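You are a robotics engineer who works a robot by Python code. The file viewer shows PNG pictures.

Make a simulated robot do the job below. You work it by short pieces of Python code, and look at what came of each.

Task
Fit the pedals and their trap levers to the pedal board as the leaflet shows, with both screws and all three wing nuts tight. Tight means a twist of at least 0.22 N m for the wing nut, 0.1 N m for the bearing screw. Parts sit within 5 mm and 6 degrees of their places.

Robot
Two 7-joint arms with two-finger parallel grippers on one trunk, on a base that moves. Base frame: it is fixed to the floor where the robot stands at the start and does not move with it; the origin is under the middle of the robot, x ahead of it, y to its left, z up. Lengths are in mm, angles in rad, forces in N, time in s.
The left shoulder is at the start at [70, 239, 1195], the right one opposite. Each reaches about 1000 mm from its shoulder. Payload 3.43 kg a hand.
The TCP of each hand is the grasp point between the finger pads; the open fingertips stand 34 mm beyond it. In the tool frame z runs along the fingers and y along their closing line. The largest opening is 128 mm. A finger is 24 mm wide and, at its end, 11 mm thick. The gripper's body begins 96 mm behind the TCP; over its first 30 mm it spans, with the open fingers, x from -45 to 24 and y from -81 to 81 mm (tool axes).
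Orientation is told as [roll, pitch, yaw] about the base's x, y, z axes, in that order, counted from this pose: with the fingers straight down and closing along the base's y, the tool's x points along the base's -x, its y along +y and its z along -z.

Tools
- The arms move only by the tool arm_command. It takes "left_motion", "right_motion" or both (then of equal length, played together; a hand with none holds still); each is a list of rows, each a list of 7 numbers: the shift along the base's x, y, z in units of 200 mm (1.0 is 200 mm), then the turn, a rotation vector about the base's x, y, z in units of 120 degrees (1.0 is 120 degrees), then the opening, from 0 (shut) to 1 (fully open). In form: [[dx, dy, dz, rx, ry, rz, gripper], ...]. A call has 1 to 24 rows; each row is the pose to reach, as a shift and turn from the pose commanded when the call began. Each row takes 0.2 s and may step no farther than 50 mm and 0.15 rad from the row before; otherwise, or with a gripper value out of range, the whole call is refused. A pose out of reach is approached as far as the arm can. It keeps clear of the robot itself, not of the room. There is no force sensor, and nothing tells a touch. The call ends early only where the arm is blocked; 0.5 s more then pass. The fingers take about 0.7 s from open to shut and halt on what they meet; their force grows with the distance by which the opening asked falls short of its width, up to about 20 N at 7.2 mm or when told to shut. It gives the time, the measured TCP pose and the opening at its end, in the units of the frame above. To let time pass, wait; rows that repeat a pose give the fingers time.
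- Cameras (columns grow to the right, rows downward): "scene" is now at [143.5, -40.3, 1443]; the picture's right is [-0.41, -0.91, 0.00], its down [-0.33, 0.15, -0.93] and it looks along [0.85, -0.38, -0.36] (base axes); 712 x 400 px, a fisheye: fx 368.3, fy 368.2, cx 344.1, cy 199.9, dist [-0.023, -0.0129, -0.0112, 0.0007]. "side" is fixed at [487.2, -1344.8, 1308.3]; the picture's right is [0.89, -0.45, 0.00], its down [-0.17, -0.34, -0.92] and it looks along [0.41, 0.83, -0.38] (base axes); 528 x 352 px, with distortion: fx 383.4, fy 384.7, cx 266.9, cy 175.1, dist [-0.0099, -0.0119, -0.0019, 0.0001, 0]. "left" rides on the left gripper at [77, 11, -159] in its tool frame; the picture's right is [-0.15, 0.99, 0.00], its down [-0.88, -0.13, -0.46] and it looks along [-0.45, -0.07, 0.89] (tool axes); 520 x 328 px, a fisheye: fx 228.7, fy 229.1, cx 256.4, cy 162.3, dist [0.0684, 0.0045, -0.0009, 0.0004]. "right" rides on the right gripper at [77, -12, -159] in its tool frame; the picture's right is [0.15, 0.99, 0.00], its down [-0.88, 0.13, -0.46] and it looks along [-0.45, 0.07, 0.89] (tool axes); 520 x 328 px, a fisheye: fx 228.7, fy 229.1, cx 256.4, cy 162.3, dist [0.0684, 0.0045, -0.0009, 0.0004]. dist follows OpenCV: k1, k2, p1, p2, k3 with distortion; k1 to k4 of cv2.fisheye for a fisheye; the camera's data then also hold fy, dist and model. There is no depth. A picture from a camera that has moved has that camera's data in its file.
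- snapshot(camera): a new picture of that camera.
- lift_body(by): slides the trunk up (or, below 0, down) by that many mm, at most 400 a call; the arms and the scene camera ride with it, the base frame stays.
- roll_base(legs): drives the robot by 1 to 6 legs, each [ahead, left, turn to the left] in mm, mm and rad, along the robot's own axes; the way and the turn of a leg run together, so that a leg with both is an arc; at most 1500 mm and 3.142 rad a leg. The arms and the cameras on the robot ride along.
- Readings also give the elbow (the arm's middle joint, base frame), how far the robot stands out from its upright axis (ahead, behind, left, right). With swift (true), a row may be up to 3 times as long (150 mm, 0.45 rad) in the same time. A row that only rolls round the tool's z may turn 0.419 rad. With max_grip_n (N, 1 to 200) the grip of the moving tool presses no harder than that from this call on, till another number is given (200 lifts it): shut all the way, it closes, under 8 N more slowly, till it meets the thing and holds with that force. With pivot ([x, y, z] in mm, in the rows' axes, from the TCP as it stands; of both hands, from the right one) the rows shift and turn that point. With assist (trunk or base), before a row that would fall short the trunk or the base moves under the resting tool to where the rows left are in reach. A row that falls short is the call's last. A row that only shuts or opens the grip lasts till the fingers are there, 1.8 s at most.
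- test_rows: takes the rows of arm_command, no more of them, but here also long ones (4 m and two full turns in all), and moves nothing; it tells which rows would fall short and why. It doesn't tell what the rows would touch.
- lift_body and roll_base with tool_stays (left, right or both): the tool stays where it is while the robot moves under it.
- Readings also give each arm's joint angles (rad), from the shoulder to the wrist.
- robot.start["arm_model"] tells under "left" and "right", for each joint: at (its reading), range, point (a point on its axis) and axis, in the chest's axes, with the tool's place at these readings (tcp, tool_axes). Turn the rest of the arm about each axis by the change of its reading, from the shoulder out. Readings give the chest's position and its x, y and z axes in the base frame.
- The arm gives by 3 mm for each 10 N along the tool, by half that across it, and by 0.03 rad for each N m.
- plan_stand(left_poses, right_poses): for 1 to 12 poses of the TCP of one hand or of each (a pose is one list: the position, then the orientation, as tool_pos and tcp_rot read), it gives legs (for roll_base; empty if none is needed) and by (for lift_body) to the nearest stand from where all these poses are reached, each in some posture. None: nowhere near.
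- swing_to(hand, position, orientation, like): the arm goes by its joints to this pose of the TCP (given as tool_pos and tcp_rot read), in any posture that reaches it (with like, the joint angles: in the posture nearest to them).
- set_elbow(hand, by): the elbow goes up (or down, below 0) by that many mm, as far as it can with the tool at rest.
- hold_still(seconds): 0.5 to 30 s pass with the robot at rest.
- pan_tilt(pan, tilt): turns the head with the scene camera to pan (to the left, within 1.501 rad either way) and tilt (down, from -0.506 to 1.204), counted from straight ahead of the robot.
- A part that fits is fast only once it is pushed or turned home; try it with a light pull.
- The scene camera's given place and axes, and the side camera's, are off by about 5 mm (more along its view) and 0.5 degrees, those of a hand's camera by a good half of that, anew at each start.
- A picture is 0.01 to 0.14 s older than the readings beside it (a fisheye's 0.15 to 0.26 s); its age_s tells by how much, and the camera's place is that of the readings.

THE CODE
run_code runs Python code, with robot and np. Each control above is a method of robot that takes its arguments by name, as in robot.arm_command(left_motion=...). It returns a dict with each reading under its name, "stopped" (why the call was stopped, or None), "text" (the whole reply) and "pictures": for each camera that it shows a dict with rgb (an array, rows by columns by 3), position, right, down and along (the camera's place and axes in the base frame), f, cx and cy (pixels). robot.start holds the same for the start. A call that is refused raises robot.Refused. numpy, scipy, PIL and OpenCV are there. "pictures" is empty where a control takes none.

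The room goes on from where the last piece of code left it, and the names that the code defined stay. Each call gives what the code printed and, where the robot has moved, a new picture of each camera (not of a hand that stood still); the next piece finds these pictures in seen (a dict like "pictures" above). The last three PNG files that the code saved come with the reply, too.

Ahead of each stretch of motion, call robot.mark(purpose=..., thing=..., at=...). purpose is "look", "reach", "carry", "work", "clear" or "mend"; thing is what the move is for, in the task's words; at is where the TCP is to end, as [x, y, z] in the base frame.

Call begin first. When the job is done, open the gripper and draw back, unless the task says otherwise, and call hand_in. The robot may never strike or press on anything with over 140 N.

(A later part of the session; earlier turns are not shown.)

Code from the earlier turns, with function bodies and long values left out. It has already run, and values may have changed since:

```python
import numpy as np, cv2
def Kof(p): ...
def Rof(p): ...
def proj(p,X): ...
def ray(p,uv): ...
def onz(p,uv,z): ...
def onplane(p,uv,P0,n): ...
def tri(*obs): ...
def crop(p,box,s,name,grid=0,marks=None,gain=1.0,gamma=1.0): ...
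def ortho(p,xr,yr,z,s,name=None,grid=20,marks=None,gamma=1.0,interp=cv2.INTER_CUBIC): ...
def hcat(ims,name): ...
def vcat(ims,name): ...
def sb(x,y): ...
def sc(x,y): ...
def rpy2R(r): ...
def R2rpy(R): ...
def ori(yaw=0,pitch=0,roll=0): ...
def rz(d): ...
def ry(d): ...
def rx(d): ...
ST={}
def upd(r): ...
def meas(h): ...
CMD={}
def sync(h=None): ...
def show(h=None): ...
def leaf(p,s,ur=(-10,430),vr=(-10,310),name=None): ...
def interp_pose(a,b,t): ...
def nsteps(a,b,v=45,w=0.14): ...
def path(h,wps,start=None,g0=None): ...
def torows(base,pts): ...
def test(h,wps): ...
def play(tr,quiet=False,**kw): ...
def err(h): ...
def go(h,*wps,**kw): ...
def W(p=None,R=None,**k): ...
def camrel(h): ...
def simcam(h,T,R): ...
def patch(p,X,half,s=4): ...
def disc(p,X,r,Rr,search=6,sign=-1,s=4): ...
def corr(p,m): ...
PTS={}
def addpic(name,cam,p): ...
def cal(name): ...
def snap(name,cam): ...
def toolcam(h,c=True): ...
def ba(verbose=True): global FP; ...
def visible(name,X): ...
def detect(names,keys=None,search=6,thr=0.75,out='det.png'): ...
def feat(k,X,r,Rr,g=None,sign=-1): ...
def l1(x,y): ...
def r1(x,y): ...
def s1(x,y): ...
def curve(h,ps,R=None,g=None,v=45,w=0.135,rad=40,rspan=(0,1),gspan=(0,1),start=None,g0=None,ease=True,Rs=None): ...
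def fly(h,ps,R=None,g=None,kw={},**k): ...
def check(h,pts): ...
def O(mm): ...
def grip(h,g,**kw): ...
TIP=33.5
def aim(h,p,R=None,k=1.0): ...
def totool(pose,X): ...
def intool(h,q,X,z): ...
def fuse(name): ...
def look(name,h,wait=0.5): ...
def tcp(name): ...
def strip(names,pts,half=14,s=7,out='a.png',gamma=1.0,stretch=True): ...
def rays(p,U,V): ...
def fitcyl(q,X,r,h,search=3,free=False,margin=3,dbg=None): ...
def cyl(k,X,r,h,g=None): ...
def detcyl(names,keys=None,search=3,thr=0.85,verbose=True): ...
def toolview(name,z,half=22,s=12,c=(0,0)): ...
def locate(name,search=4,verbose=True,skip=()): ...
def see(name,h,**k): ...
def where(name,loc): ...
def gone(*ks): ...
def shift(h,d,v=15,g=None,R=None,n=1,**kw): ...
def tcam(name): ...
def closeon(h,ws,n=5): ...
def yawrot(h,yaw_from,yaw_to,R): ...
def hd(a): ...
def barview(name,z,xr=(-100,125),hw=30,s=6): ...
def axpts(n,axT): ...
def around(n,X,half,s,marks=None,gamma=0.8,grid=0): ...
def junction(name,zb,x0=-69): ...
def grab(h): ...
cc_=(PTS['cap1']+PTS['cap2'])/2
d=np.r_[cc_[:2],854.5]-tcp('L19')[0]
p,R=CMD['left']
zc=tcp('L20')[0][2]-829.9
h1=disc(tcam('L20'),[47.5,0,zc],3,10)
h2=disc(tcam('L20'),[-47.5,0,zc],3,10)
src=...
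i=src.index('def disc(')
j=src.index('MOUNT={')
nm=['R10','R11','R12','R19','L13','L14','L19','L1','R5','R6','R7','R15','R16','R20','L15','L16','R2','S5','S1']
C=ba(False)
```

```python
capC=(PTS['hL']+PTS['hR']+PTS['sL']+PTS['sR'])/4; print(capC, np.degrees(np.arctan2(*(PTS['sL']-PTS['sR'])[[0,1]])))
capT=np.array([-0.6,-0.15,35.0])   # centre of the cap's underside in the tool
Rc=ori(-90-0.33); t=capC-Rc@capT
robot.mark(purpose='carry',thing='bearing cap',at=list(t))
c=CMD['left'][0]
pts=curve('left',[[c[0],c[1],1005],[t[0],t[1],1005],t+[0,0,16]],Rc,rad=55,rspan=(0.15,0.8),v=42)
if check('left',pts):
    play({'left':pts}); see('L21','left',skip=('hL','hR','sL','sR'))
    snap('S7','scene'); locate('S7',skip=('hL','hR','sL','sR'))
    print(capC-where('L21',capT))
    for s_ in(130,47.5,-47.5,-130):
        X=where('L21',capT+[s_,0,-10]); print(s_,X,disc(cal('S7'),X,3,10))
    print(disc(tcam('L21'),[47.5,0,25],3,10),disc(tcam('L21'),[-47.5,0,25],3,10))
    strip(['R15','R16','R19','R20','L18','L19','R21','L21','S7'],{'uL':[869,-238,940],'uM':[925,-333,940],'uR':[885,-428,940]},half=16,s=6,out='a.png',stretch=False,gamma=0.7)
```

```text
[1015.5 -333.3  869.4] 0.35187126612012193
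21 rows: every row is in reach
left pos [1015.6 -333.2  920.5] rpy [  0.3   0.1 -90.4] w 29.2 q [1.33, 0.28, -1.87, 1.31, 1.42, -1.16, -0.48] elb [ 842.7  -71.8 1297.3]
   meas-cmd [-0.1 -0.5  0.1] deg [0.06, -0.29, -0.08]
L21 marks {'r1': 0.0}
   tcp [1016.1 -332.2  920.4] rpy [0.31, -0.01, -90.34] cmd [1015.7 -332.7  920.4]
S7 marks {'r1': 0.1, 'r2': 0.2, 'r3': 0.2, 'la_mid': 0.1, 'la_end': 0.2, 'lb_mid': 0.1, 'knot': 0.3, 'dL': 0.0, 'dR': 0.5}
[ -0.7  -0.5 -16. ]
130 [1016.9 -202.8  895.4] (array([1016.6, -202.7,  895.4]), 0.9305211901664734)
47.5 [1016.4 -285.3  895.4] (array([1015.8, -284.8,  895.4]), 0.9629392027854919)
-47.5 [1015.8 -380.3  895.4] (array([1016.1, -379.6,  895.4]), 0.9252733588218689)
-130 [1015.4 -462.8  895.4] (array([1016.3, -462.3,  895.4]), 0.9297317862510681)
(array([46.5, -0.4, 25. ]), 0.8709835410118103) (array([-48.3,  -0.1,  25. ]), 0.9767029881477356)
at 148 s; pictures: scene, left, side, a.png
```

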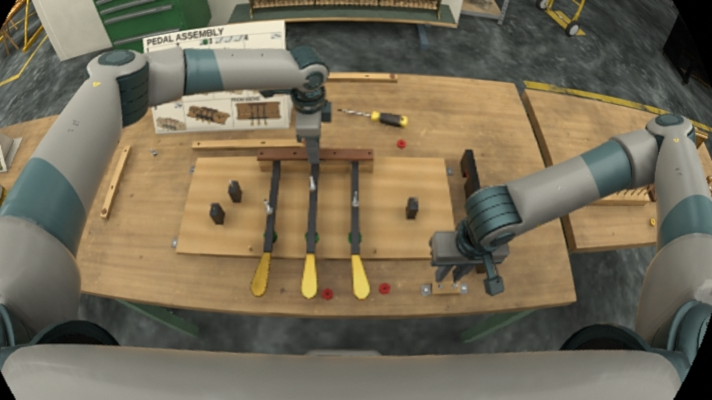

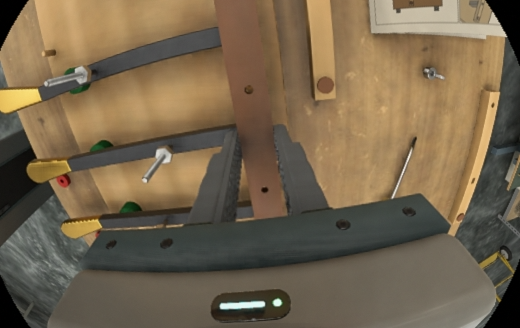

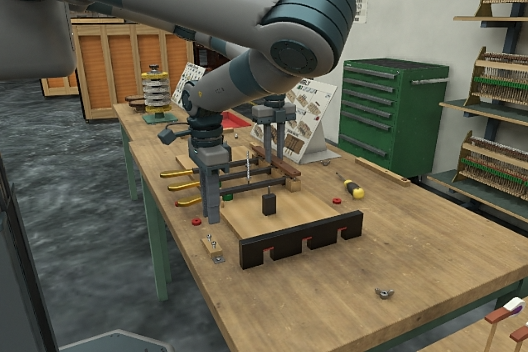

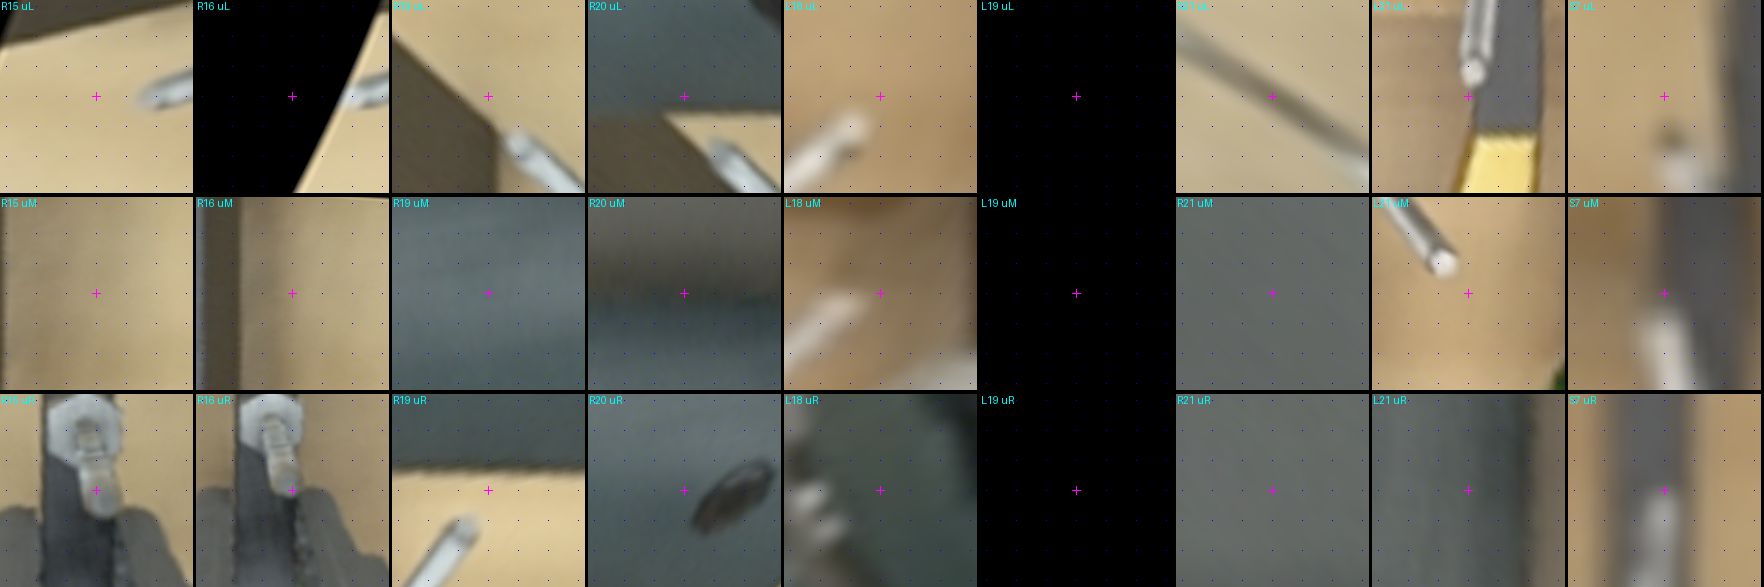

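```python
go('left',W(None,rz(-0.08)@CMD['left'][1],d=[-0.7,-0.8,-4],n=2),W(d=[0,0,-7.5],v=3))
see('L22','left',skip=('hL','hR','sL','sR')); snap('S8','scene'); locate('S8',skip=('hL','hR','sL','sR'),verbose=False)
print(capC-where('L22',capT))
for s_ in(130,47.5,-47.5,-130):
    X=where('L22',capT+[s_,0,-10]); print(s_,X,disc(cal('S8'),X,3,10))
print(disc(tcam('L22'),[47.5,0,25],3,10),disc(tcam('L22'),[-47.5,0,25],3,10))
snap('D1','side')
hcat([crop(cal('S8'),(250,140,385,180),8,None),around('D1',capC,35,10)],'a.png')
```

```text
left pos [1013.5 -332.2  910.4] rpy [  0.2   0.1 -90.4] w 29.2 q [1.31, 0.27, -1.87, 1.3, 1.41, -1.15, -0.48] elb [ 839.5  -75.  1288. ]
   meas-cmd [-1.5  1.3  1.5] deg [0.06, -0.17, -0.0]
L22 marks {'r1': 0.1}
   tcp [1015.7 -332.4  909.8] rpy [0.35, 0.09, -90.33] cmd [1015.  -333.5  908.9]
[-0.3 -0.4 -5.4]
130 [1016.5 -202.9  885. ] (array([1015.2, -203.4,  885. ]), 0.8869997262954712)
47.5 [1016.  -285.4  884.8] (array([1014.3, -285.6,  884.8]), 0.9697847366333008)
-47.5 [1015.4 -380.4  884.7] (array([1014.7, -380.4,  884.7]), 0.928796648979187)
-130 [1015.  -462.9  884.6] (array([1015. , -462.7,  884.6]), 0.918701708316803)
(array([46.8, -0.3, 25. ]), 0.8351449966430664) (array([-48.3,  -0.2,  25. ]), 0.9750854969024658)
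at 150 s; pictures: scene, left, side, a.png
```

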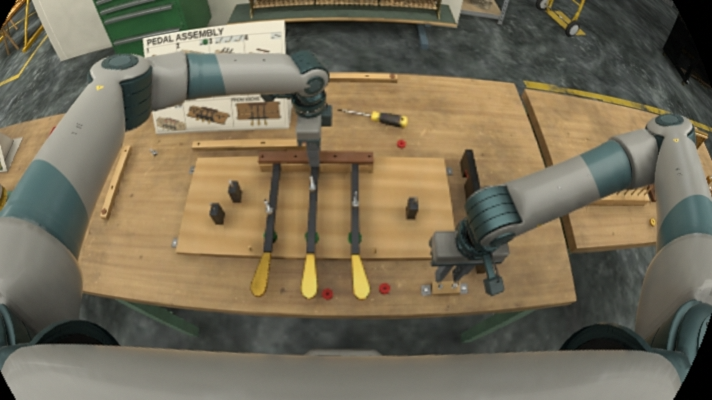

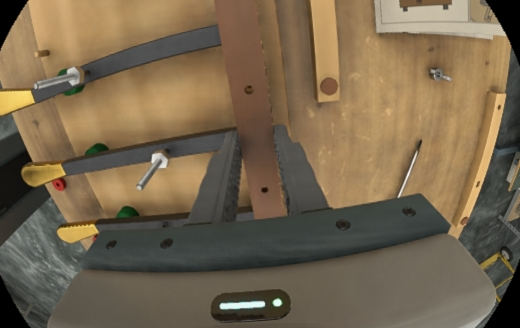

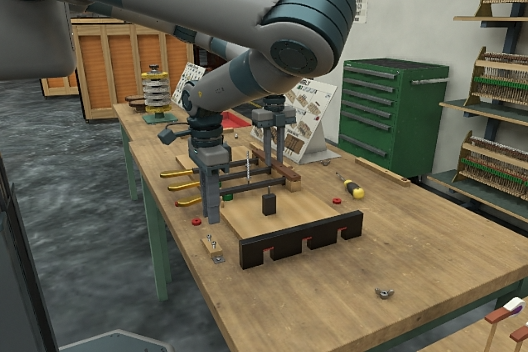

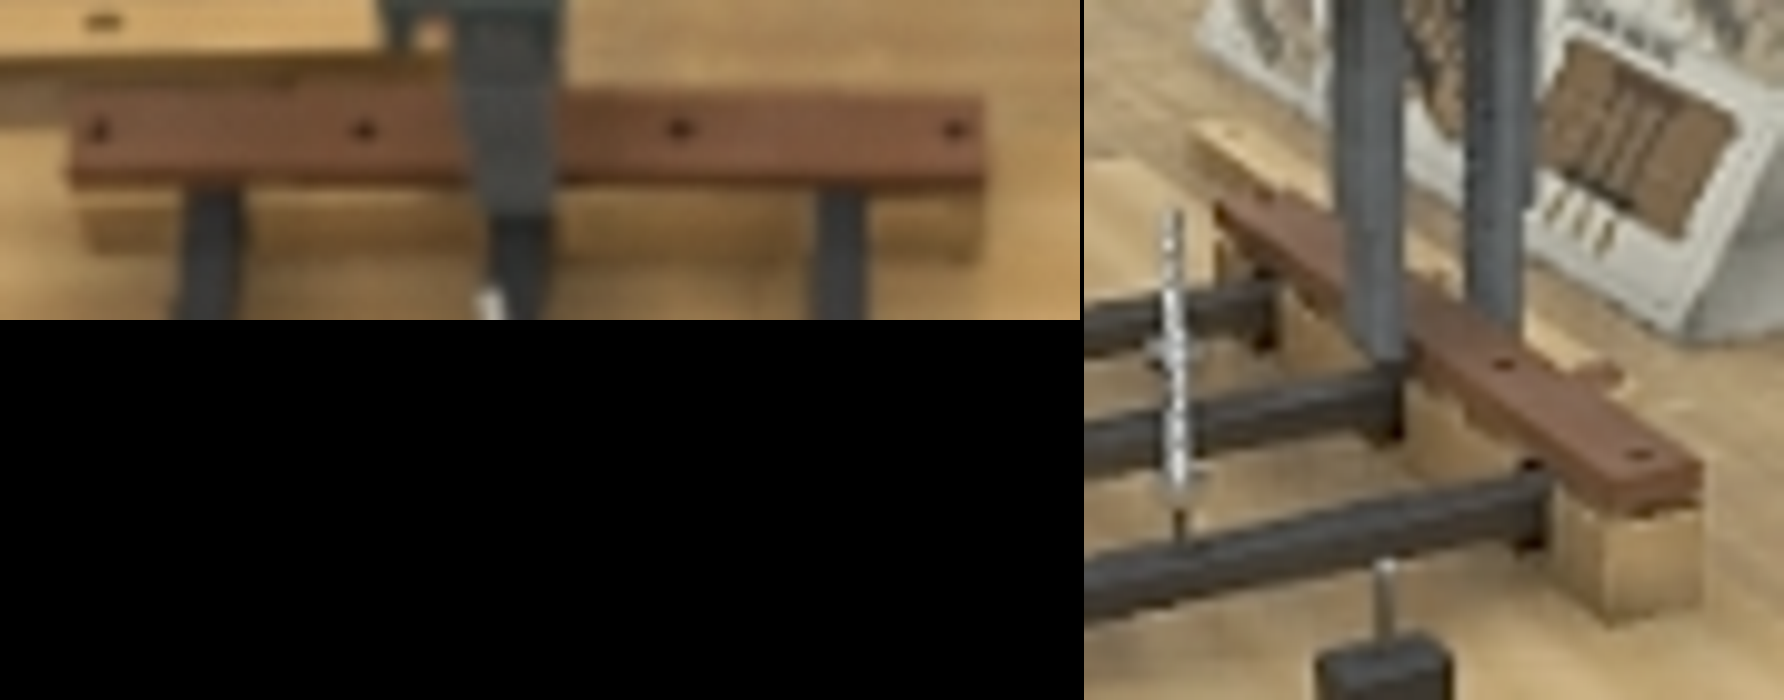

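```python
go('left',W(d=[0.2,0,-6.5],v=3))
see('L23','left',skip=('hL','hR','sL','sR')); snap('S9','scene'); locate('S9',skip=('hL','hR','sL','sR'),verbose=False)
print(capC-where('L23',capT))
for s_ in(130,47.5,-47.5,-130):
    X=where('L23',capT+[s_,0,-10]); X[2]=879.4; print(s_,X,disc(cal('S9'),X,3,10))
print(disc(tcam('L23'),[47.5,0,25],3,10),disc(tcam('L23'),[-47.5,0,25],3,10))
snap('D1','side')
hcat([crop(cal('S9'),(250,140,385,180),8,None),around('D1',capC,35,10)],'a.png')
```

```text
left pos [1014.5 -333.   905.4] rpy [  0.2   0.1 -90.4] w 29.2 q [1.31, 0.27, -1.87, 1.29, 1.4, -1.15, -0.49] elb [ 836.2  -74.9 1283.6]
   meas-cmd [-0.7  0.5  3. ] deg [0.06, -0.17, -0.0]
L23 marks {'r1': 0.3, 'dL': 0.1}
   tcp [1015.8 -333.   904.4] rpy [0.04, 0.01, -90.37] cmd [1015.2 -333.5  902.4]
[-0.2  0.3  0. ]
130 [1016.5 -203.5  879.4] (array([1016.8, -202.8,  879.4]), 0.8076615333557129)
47.5 [1016.  -286.   879.4] (array([1015.6, -286. ,  879.4]), 0.9116203784942627)
-47.5 [1015.4 -381.   879.4] (array([1014.6, -380.8,  879.4]), 0.8797093629837036)
-130 [1014.8 -463.5  879.4] (array([1015.1, -467.3,  879.4]), 0.5866323113441467)
(array([46.8, -0.1, 25. ]), 0.8691537976264954) (array([-48.3,  -0.1,  25. ]), 0.9779994487762451)
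at 152 s; pictures: scene, left, side, a.png
```

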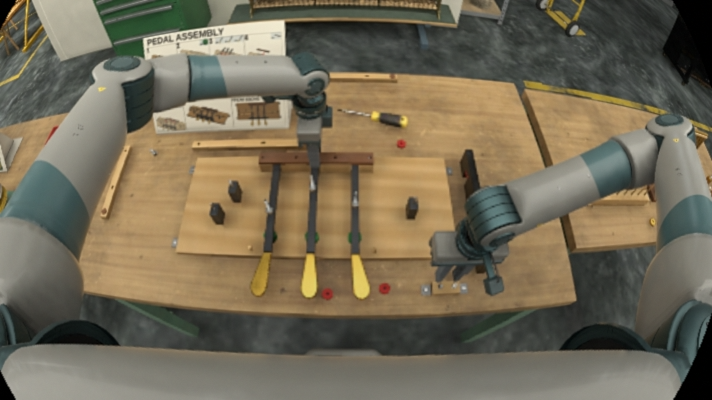

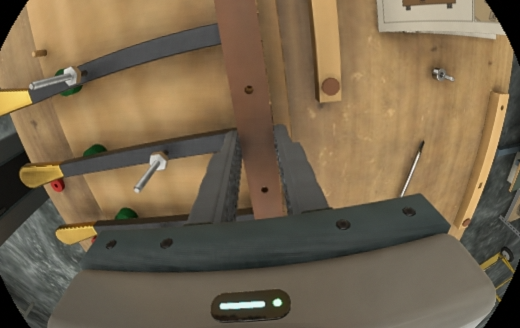

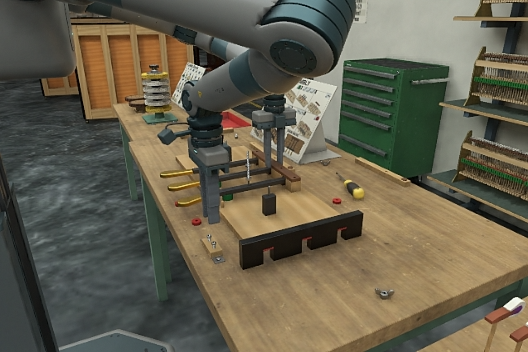

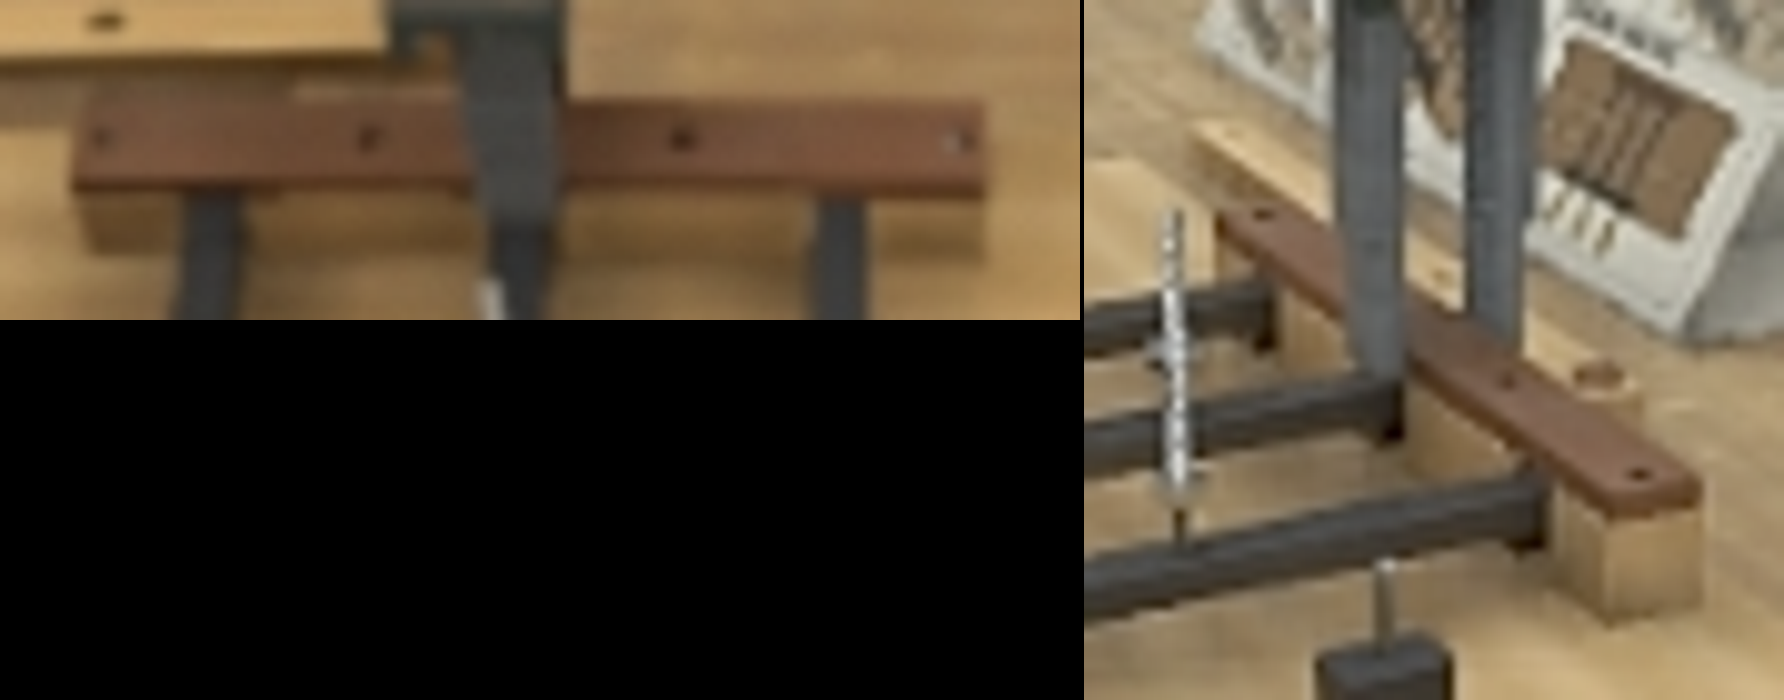

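```python
gone('hL','hR','sL','sR')
robot.mark(purpose='clear',thing='bearing cap',at=[1050,-70,985])
p,R=CMD['left']; play({'left':[(p+[0,0,1.5],R,O(36)),(p+[0,0,2],R,O(48)),(p+[0,0,2],R,O(48))]},quiet=True); c=CMD['left'][0]
fly('left',[[c[0],c[1],990],[1050,-70,985]],ori(0),O(56),rad=40,rspan=(0.15,1))
addpic('D2','side',robot.snapshot(camera='side')['pictures']['side'])
q=cal('R21')
a=onz(q,(257.3,120.8),850); b=onz(q,(226.9,116.6),850); print(a,b)
mk=[[a[0],a[1],z] for z in(820,830,840,850)]+[[b[0],b[1],z] for z in(820,830,840,850)]
hcat([around('D0',a,22,18,mk),around('S0',a,22,18,mk)],'a.png')
strip(['R21','R10','R11','R19','R20','R6','L8','L9','L13','L14'],{'s1':a,'s2':b},half=14,s=6,out='b.png',stretch=False,gamma=0.8)
```

```text
left pos [1049.4  -69.5  986.1] rpy [ 0.1  0.1 -0.2] w 56.5 q [1.4, 0.71, -1.78, 1.34, 1.51, -1.23, 0.65] elb [ 773.3   98.7 1339.5]
   meas-cmd [-0.6  0.5  1.1] deg [0.11, 0.11, -0.23]
[ 702.9 -611.1  850. ] [ 703.  -642.9  850. ]
at 157 s; pictures: scene, left, side, a.png, b.png
```

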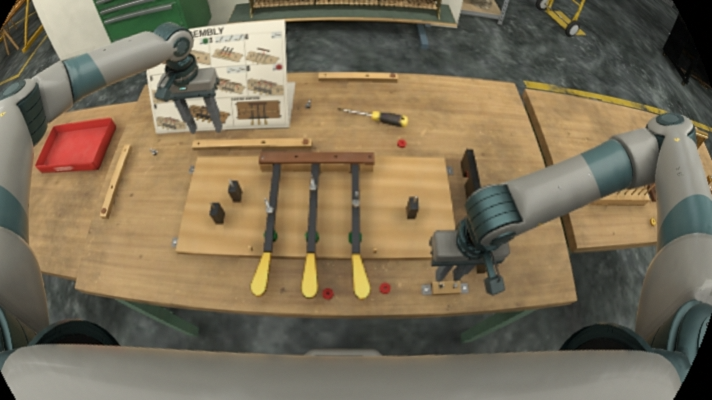

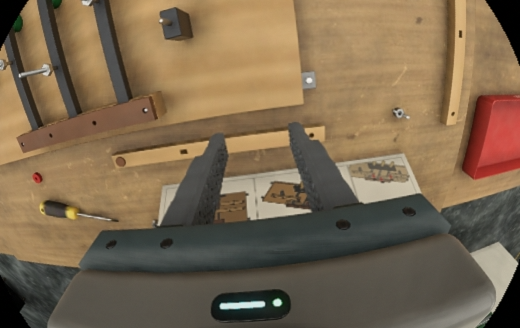

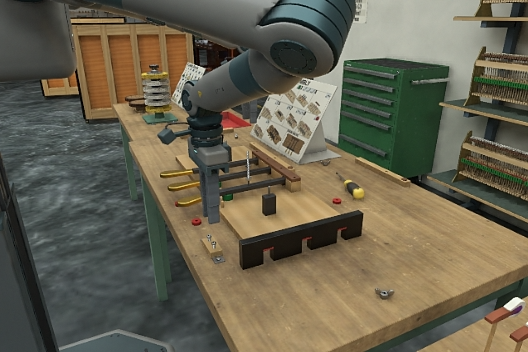

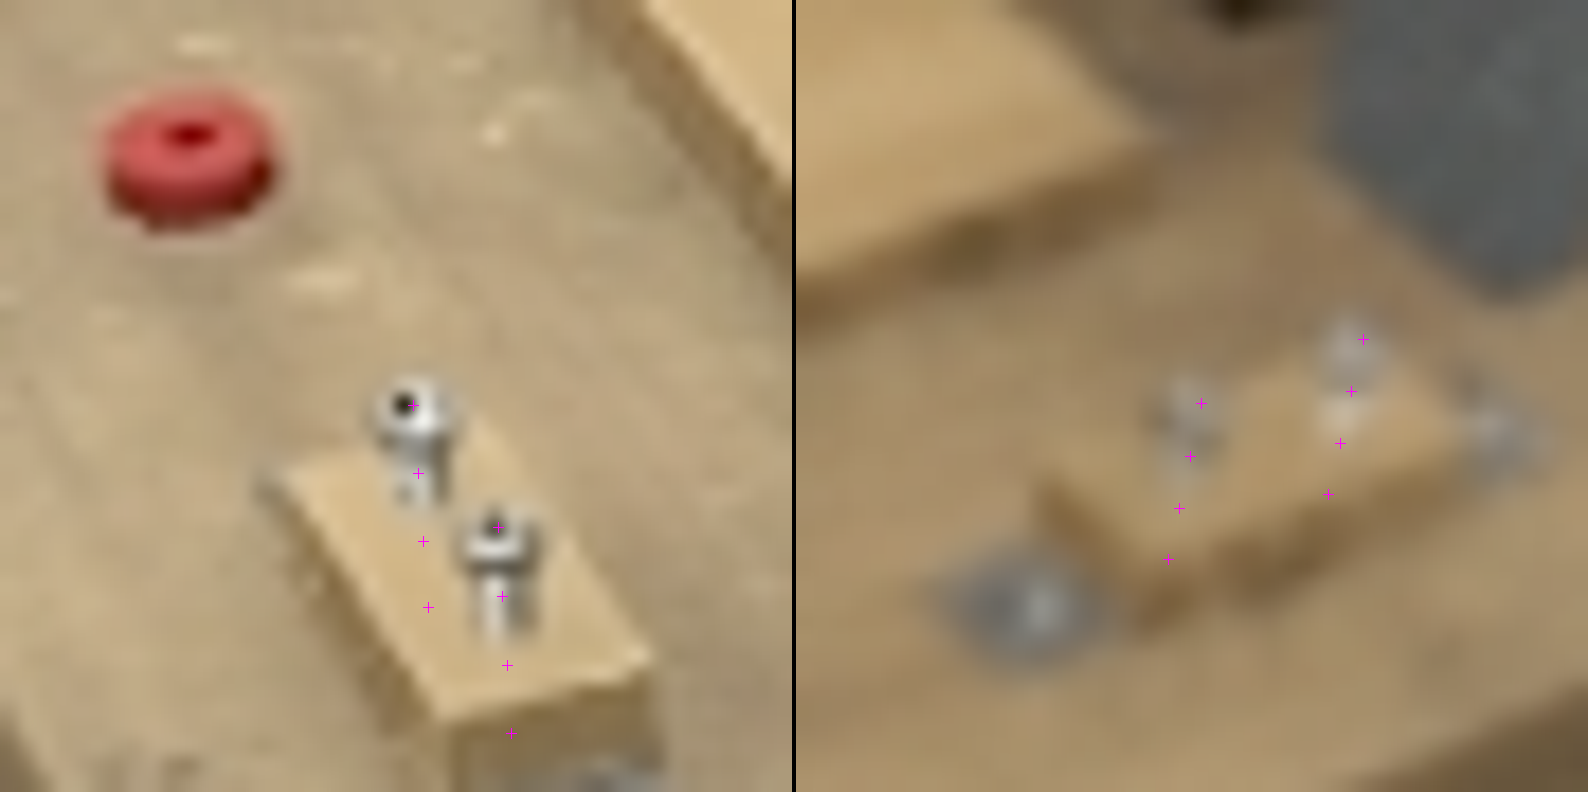

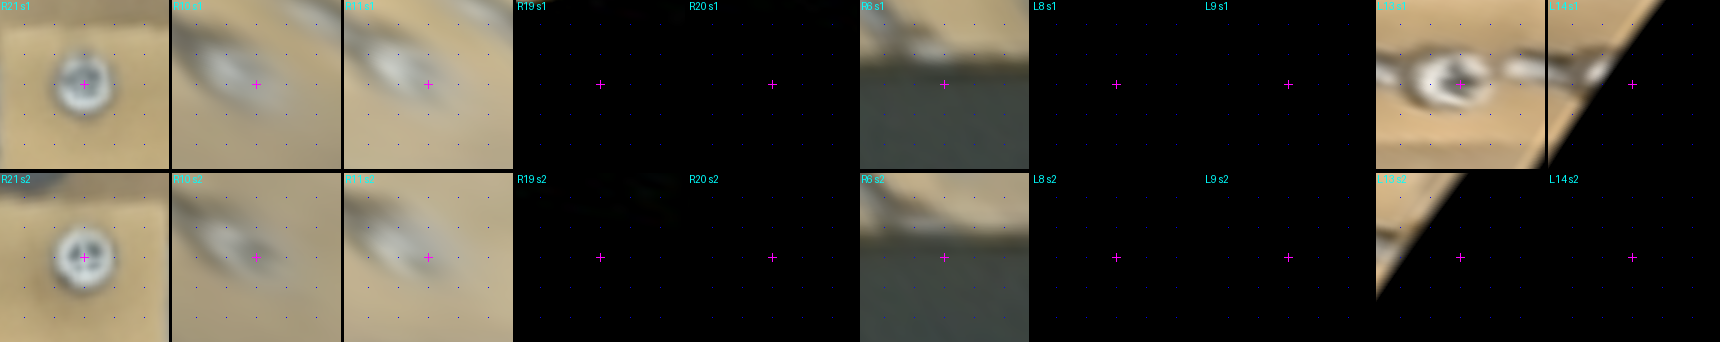

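```python
a=np.array([702.7,-611.0,850.]); b=np.array([702.8,-642.8,850.])
robot.mark(purpose='reach',thing='bearing screw',at=[a[0],a[1],874.5])
d=np.r_[a[:2],841+TIP]-tcp('R21')[0]
fly('right',[CMD['right'][0]+d*[1,1,0.4],CMD['right'][0]+d],g=O(20))
see('R22','right'); zs=tcp('R22')[0][2]-850; print(zs)
hcat([toolview('R22',zs,half=20,s=14)],'a.png')
```

```text
right pos [ 703.6 -611.   875.7] rpy [-0.2  0.2  0.2] w 20.3 q [1.2, 0.74, -2.17, 2.26, -2.38, 1.17, -1.36] elb [ 738.3 -911.  1261.9]
   meas-cmd [ 1.5 -1.2  2.2] deg [-0.17, 0.23, 0.17]
R22 marks {'r1': 0.1, 'r2': 0.1}
   tcp [ 703.  -611.8  874. ] rpy [-0.2, 0.26, 0.06] cmd [ 702.1 -609.8  873.5]
24.017151683954808
at 158 s; pictures: scene, right, side, a.png
```

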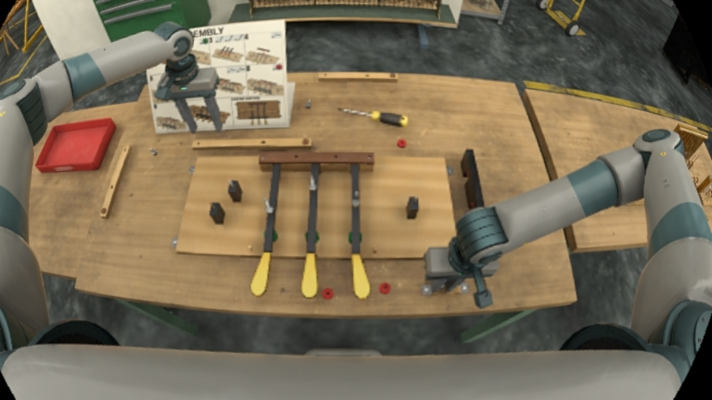

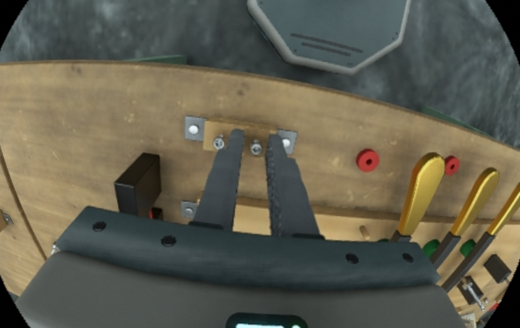

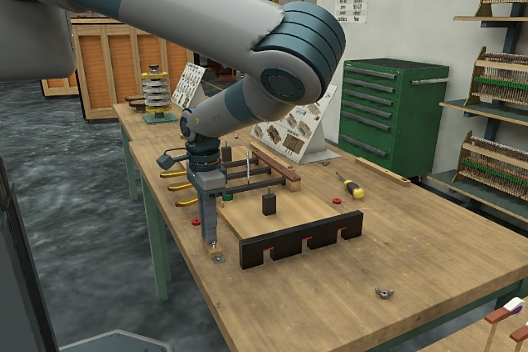

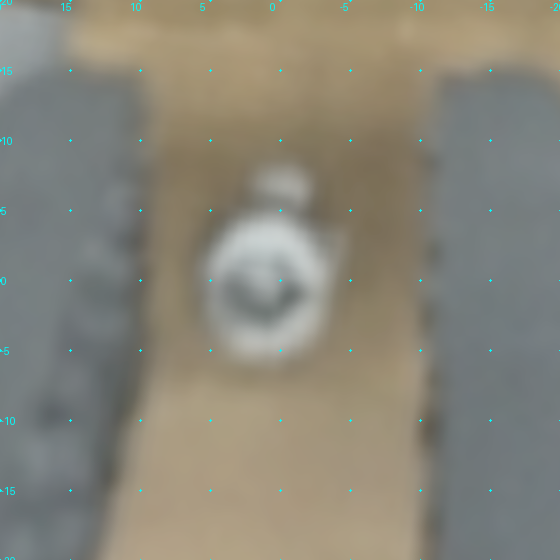

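```python
p,R=CMD['right']; p=p+[0,1.0,0]
play({'right':[(p,R,O(w)) for w in(16,12.5,9,6,6,6)]},max_grip_n=10); 
robot.mark(purpose='carry',thing='bearing screw',at=[1015.8,-285.7,925])
go('right',W(d=[0,0,32],v=10))
see('R23','right'); print(ST['right_grip_width']); snap('D1','side')
mk=[where('R23',[0,0,z]) for z in(24,34,44,54)]
hcat([toolview('R23',zs,half=20,s=14),around('D1',mk[1],22,13,mk)],'a.png')
```

```text
right pos [ 702.3 -609.4  875.2] rpy [-0.1  0.3  0.1] w 10.4 q [1.2, 0.74, -2.17, 2.26, -2.38, 1.17, -1.36] elb [ 740.  -909.3 1269.2]
   meas-cmd [ 0.2 -0.6  1.7] deg [-0.11, 0.34, 0.11]
right pos [ 702.5 -611.1  905.2] rpy [-0.1  0.3  0.1] w 10.4 q [1.26, 0.76, -2.16, 2.33, -2.33, 1.21, -1.35] elb [ 745.9 -912.4 1284.8]
   meas-cmd [ 0.4 -2.3 -0.3] deg [-0.11, 0.34, 0.11]
R23 marks {'r1': 0.1, 'r2': 0.1, 'dR': 0.1}
   tcp [ 702.7 -610.1  905.2] rpy [-0.15, 0.36, 0.04] cmd [ 702.1 -608.8  905.5]
10.4
at 162 s; pictures: scene, right, side, a.png
```

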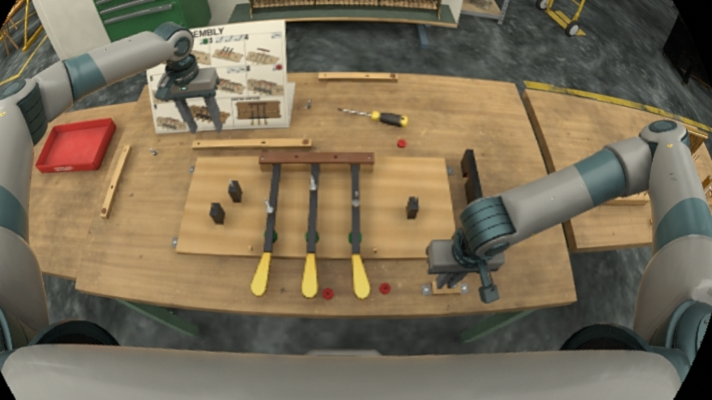

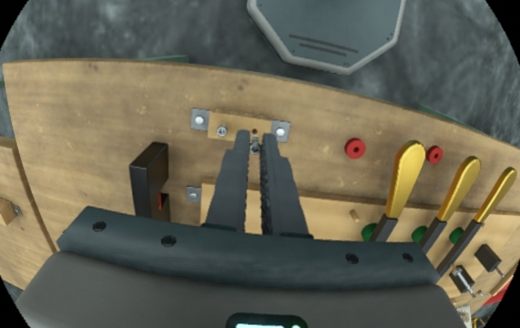

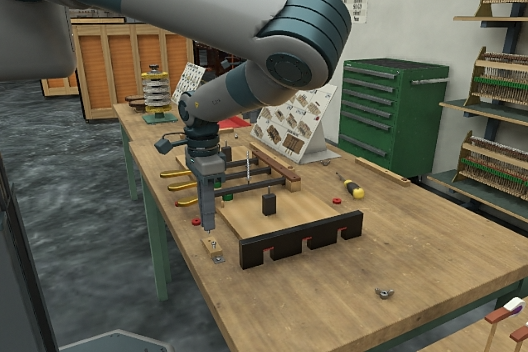

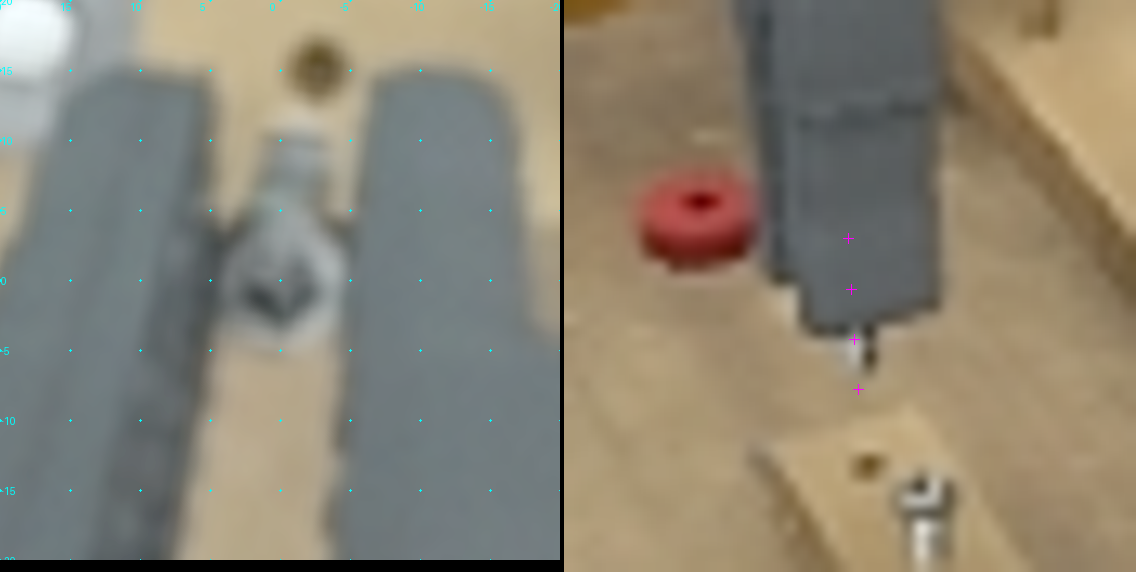

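```python
tipT=np.array([-0.5,0.2,50.]); HL=np.r_[PTS['hL'][:2],879.4]; HR=np.r_[PTS['hR'][:2],879.4]
t=HL+[0,0,14]-ori(0)@tipT; c=CMD['right'][0]
pts=curve('right',[[c[0]+25,c[1],975],[900,-450,1010],[t[0],t[1],1000],t],ori(0),rad=50)
if check('right',pts):
    play({'right':pts}); see('R24','right')
    q=cal('R24'); print(disc(q,HL,3.2,6,3),disc(q,HR,3.2,10,3),where('R24',tipT))
    snap('L24','left'); locate('L24',verbose=False)
    hcat([toolview('R24',zs,half=20,s=14),toolview('R24',tcp('R24')[0][2]-879.4,half=20,s=14),around('L24',HL+[0,0,10],20,14,[HL,where('R24',tipT)])],'a.png')
```

```text
14 rows: every row is in reach
right pos [1016.8 -285.7  942.9] rpy [-0.2  0.5  0.2] w 10.4 q [1.34, -0.12, -1.86, 0.96, -1.61, 1.24, -2.03] elb [ 843.  -559.2 1294. ]
   meas-cmd [ 1.5  0.2 -0.5] deg [-0.23, 0.46, 0.23]
R24 marks {'r3': 0.1, 'la_end': 0.1, 'lb_mid': 0.2, 'tL2': 0.1}
   tcp [1016.8 -285.6  943.1] rpy [-0.25, 0.36, 0.14] cmd [1015.3 -285.9  943.4]
(array([1015.8, -286.2,  879.4]), 0.8051037192344666) (array([1015.2, -381.4,  879.4]), 0.9839180111885071) [1016.9 -285.6  893.1]
at 166 s; pictures: scene, right, side, a.png
```

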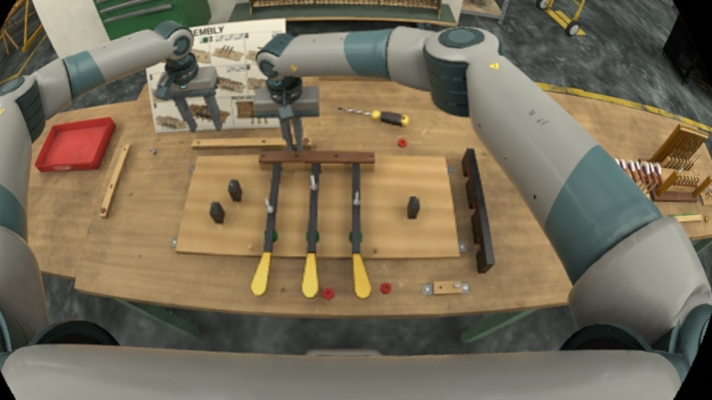

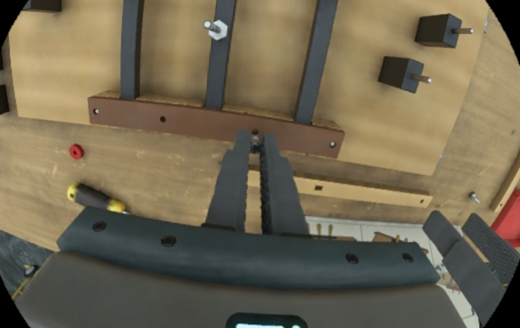

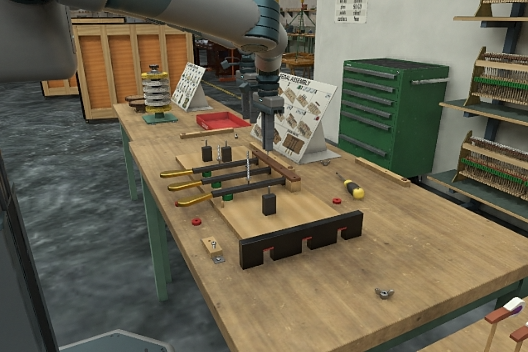

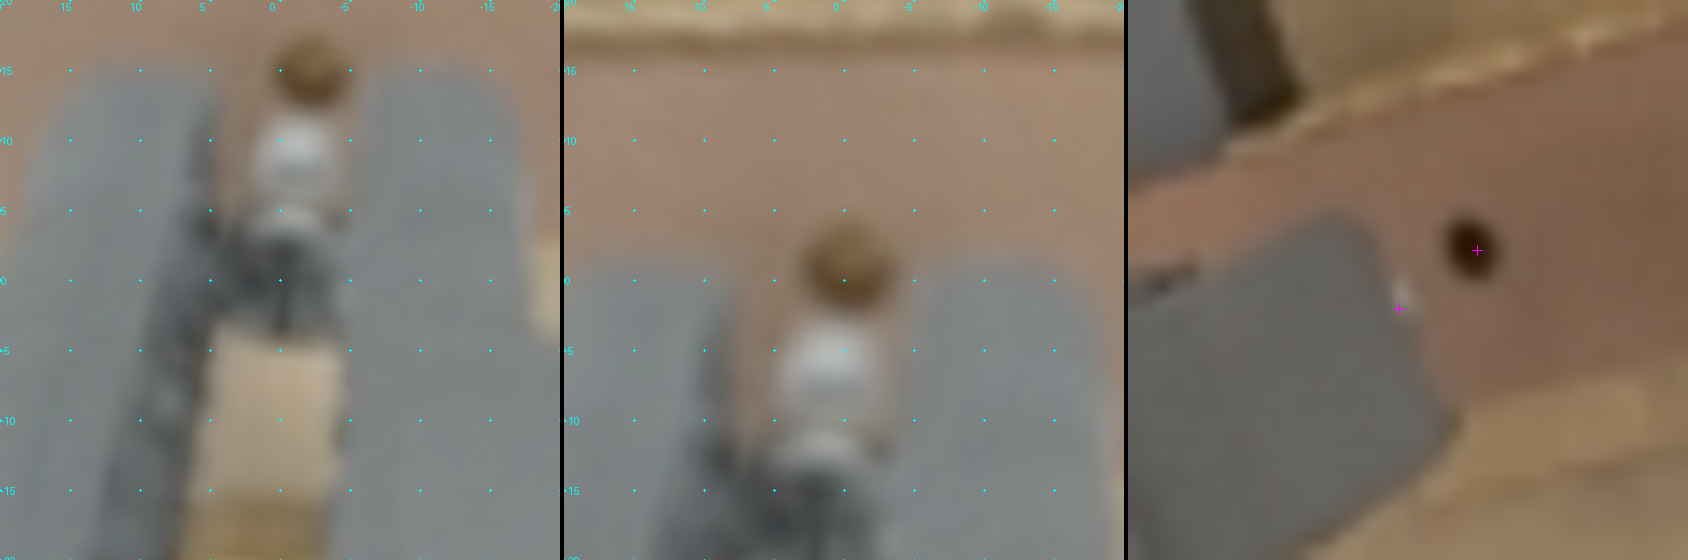

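```python
tipT=np.array([0.0,0.4,50.])
go('right',W(d=[-0.8,-0.7,-6],n=2),W(d=[0,0,-5.5],v=3))
see('R25','right'); print(HL-where('R25',tipT))
hcat([toolview('R25',zs,half=20,s=14),toolview('R25',tcp('R25')[0][2]-879.4,half=20,s=14)],'a.png')
```

```text
right pos [1014.8 -287.2  932.1] rpy [-0.1  0.3  0.2] w 10.4 q [1.33, -0.12, -1.86, 0.95, -1.62, 1.22, -2.03] elb [ 842.5 -558.8 1290. ]
   meas-cmd [ 0.3 -0.6  0.2] deg [-0.12, 0.34, 0.23]
R25 marks {'r3': 0.1, 'la_end': 0.1, 'lb_mid': 0.2, 'tL2': 0.2}
   tcp [1015.6 -287.4  931.8] rpy [-0.25, 0.34, 0.12] cmd [1014.5 -286.6  931.9]
[ 0.5  1.6 -2.3]
at 169 s; pictures: scene, right, side, a.png
```

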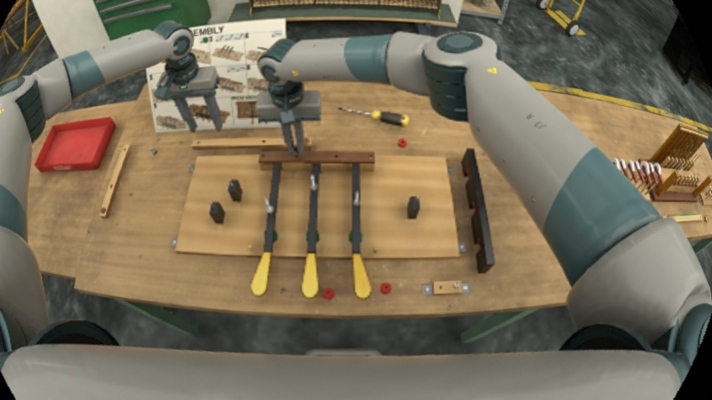

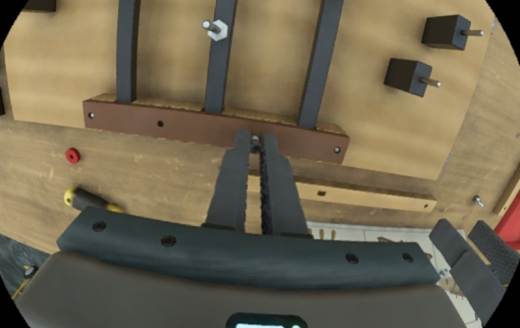

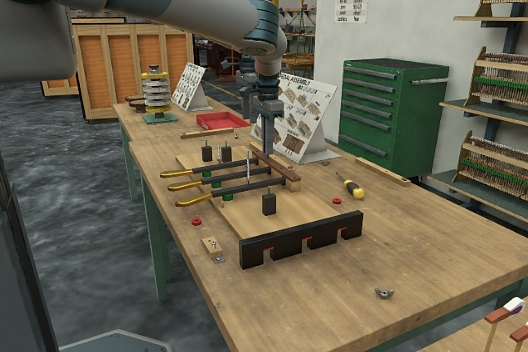

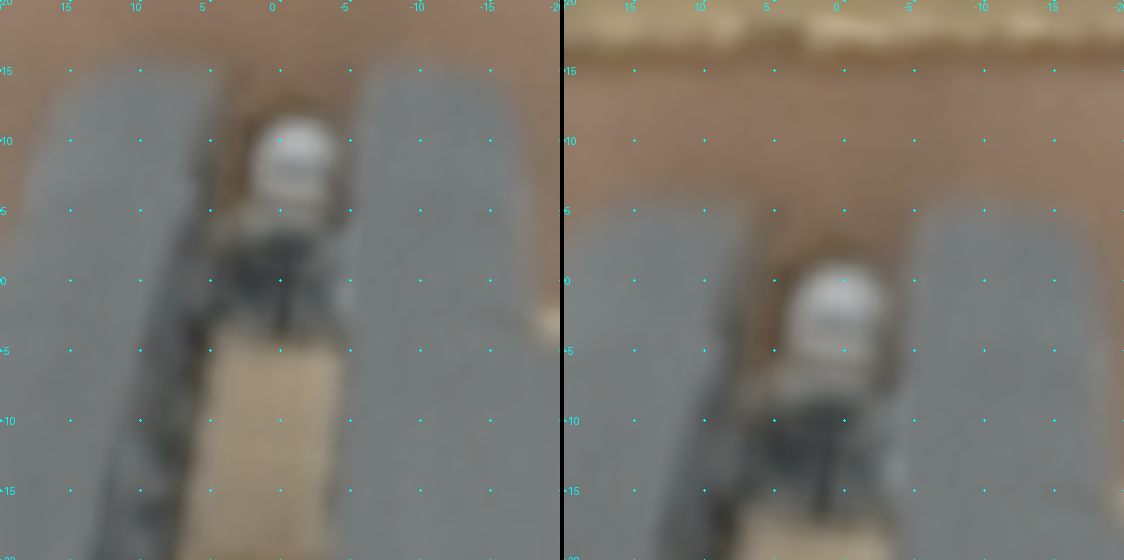

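```python
go('right',W(d=[0.3,0.9,-0.5],n=2),W(d=[0,0,-7],v=2.5))
see('R26','right'); print(HL-where('R26',tipT))
snap('D1','side')
hcat([toolview('R26',zs,half=20,s=14),around('D1',HL+[0,0,10],22,13,[HL])],'a.png')
```

```text
right pos [1015.2 -286.1  925.2] rpy [-0.2  0.3  0.1] w 10.4 q [1.32, -0.12, -1.87, 0.93, -1.62, 1.22, -2.04] elb [ 841.3 -555.8 1284.3]
   meas-cmd [ 0.4 -0.4  0.8] deg [-0.23, 0.34, 0.12]
R26 marks {'r3': 0.0, 'la_end': 0.0, 'lb_mid': 0.1, 'tL1': 0.1, 'tL2': 0.1}
   tcp [1015.4 -286.1  924.3] rpy [-0.25, 0.4, 0.11] cmd [1014.8 -285.7  924.4]
[0.8 0.3 5.1]
at 171 s; pictures: scene, right, side, a.png
```

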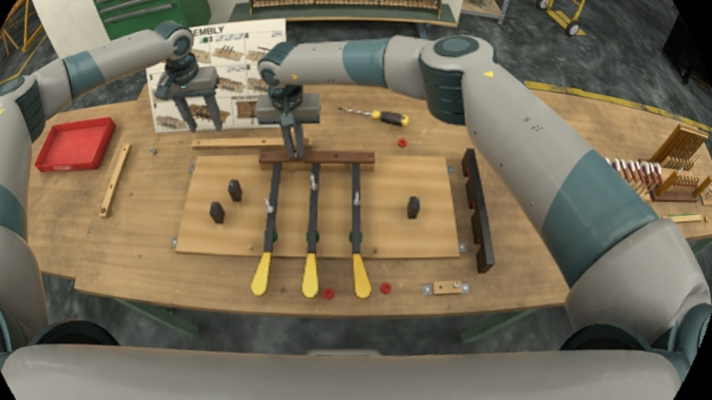

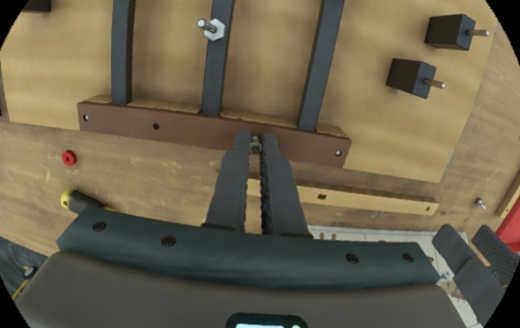

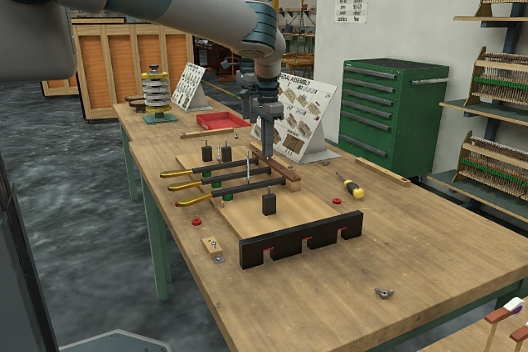

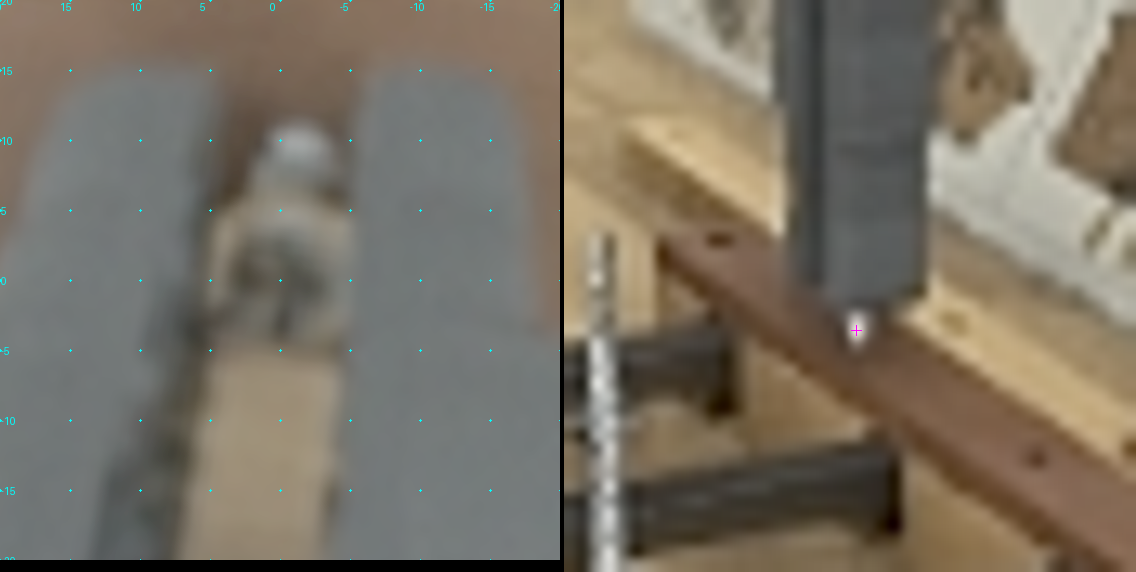

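```python
robot.mark(purpose='work',thing='bearing screw',at=[1015.8,-286,915])
go('right',W(d=[0.3,0,-8],v=2.5))
see('R27','right'); print(HL-where('R27',tipT))
snap('D1','side')
hcat([toolview('R27',zs,half=20,s=14),around('D1',HL+[0,0,10],22,13,[HL])],'a.png')
```

```text
right pos [1015.4 -286.7  916.6] rpy [-0.1  0.3  0.2] w 10.4 q [1.3, -0.13, -1.87, 0.91, -1.63, 1.21, -2.05] elb [ 841.4 -551.9 1278.7]
   meas-cmd [ 0.3 -1.   0.2] deg [-0.12, 0.34, 0.23]
R27 marks {'r3': 0.1, 'lb_mid': 0.4, 'tL2': 0.2}
   tcp [1015.6 -286.5  916.4] rpy [-0.19, 0.35, 0.11] cmd [1015.1 -285.7  916.4]
[ 0.5  0.7 13. ]
at 172 s; pictures: scene, right, side, a.png
```

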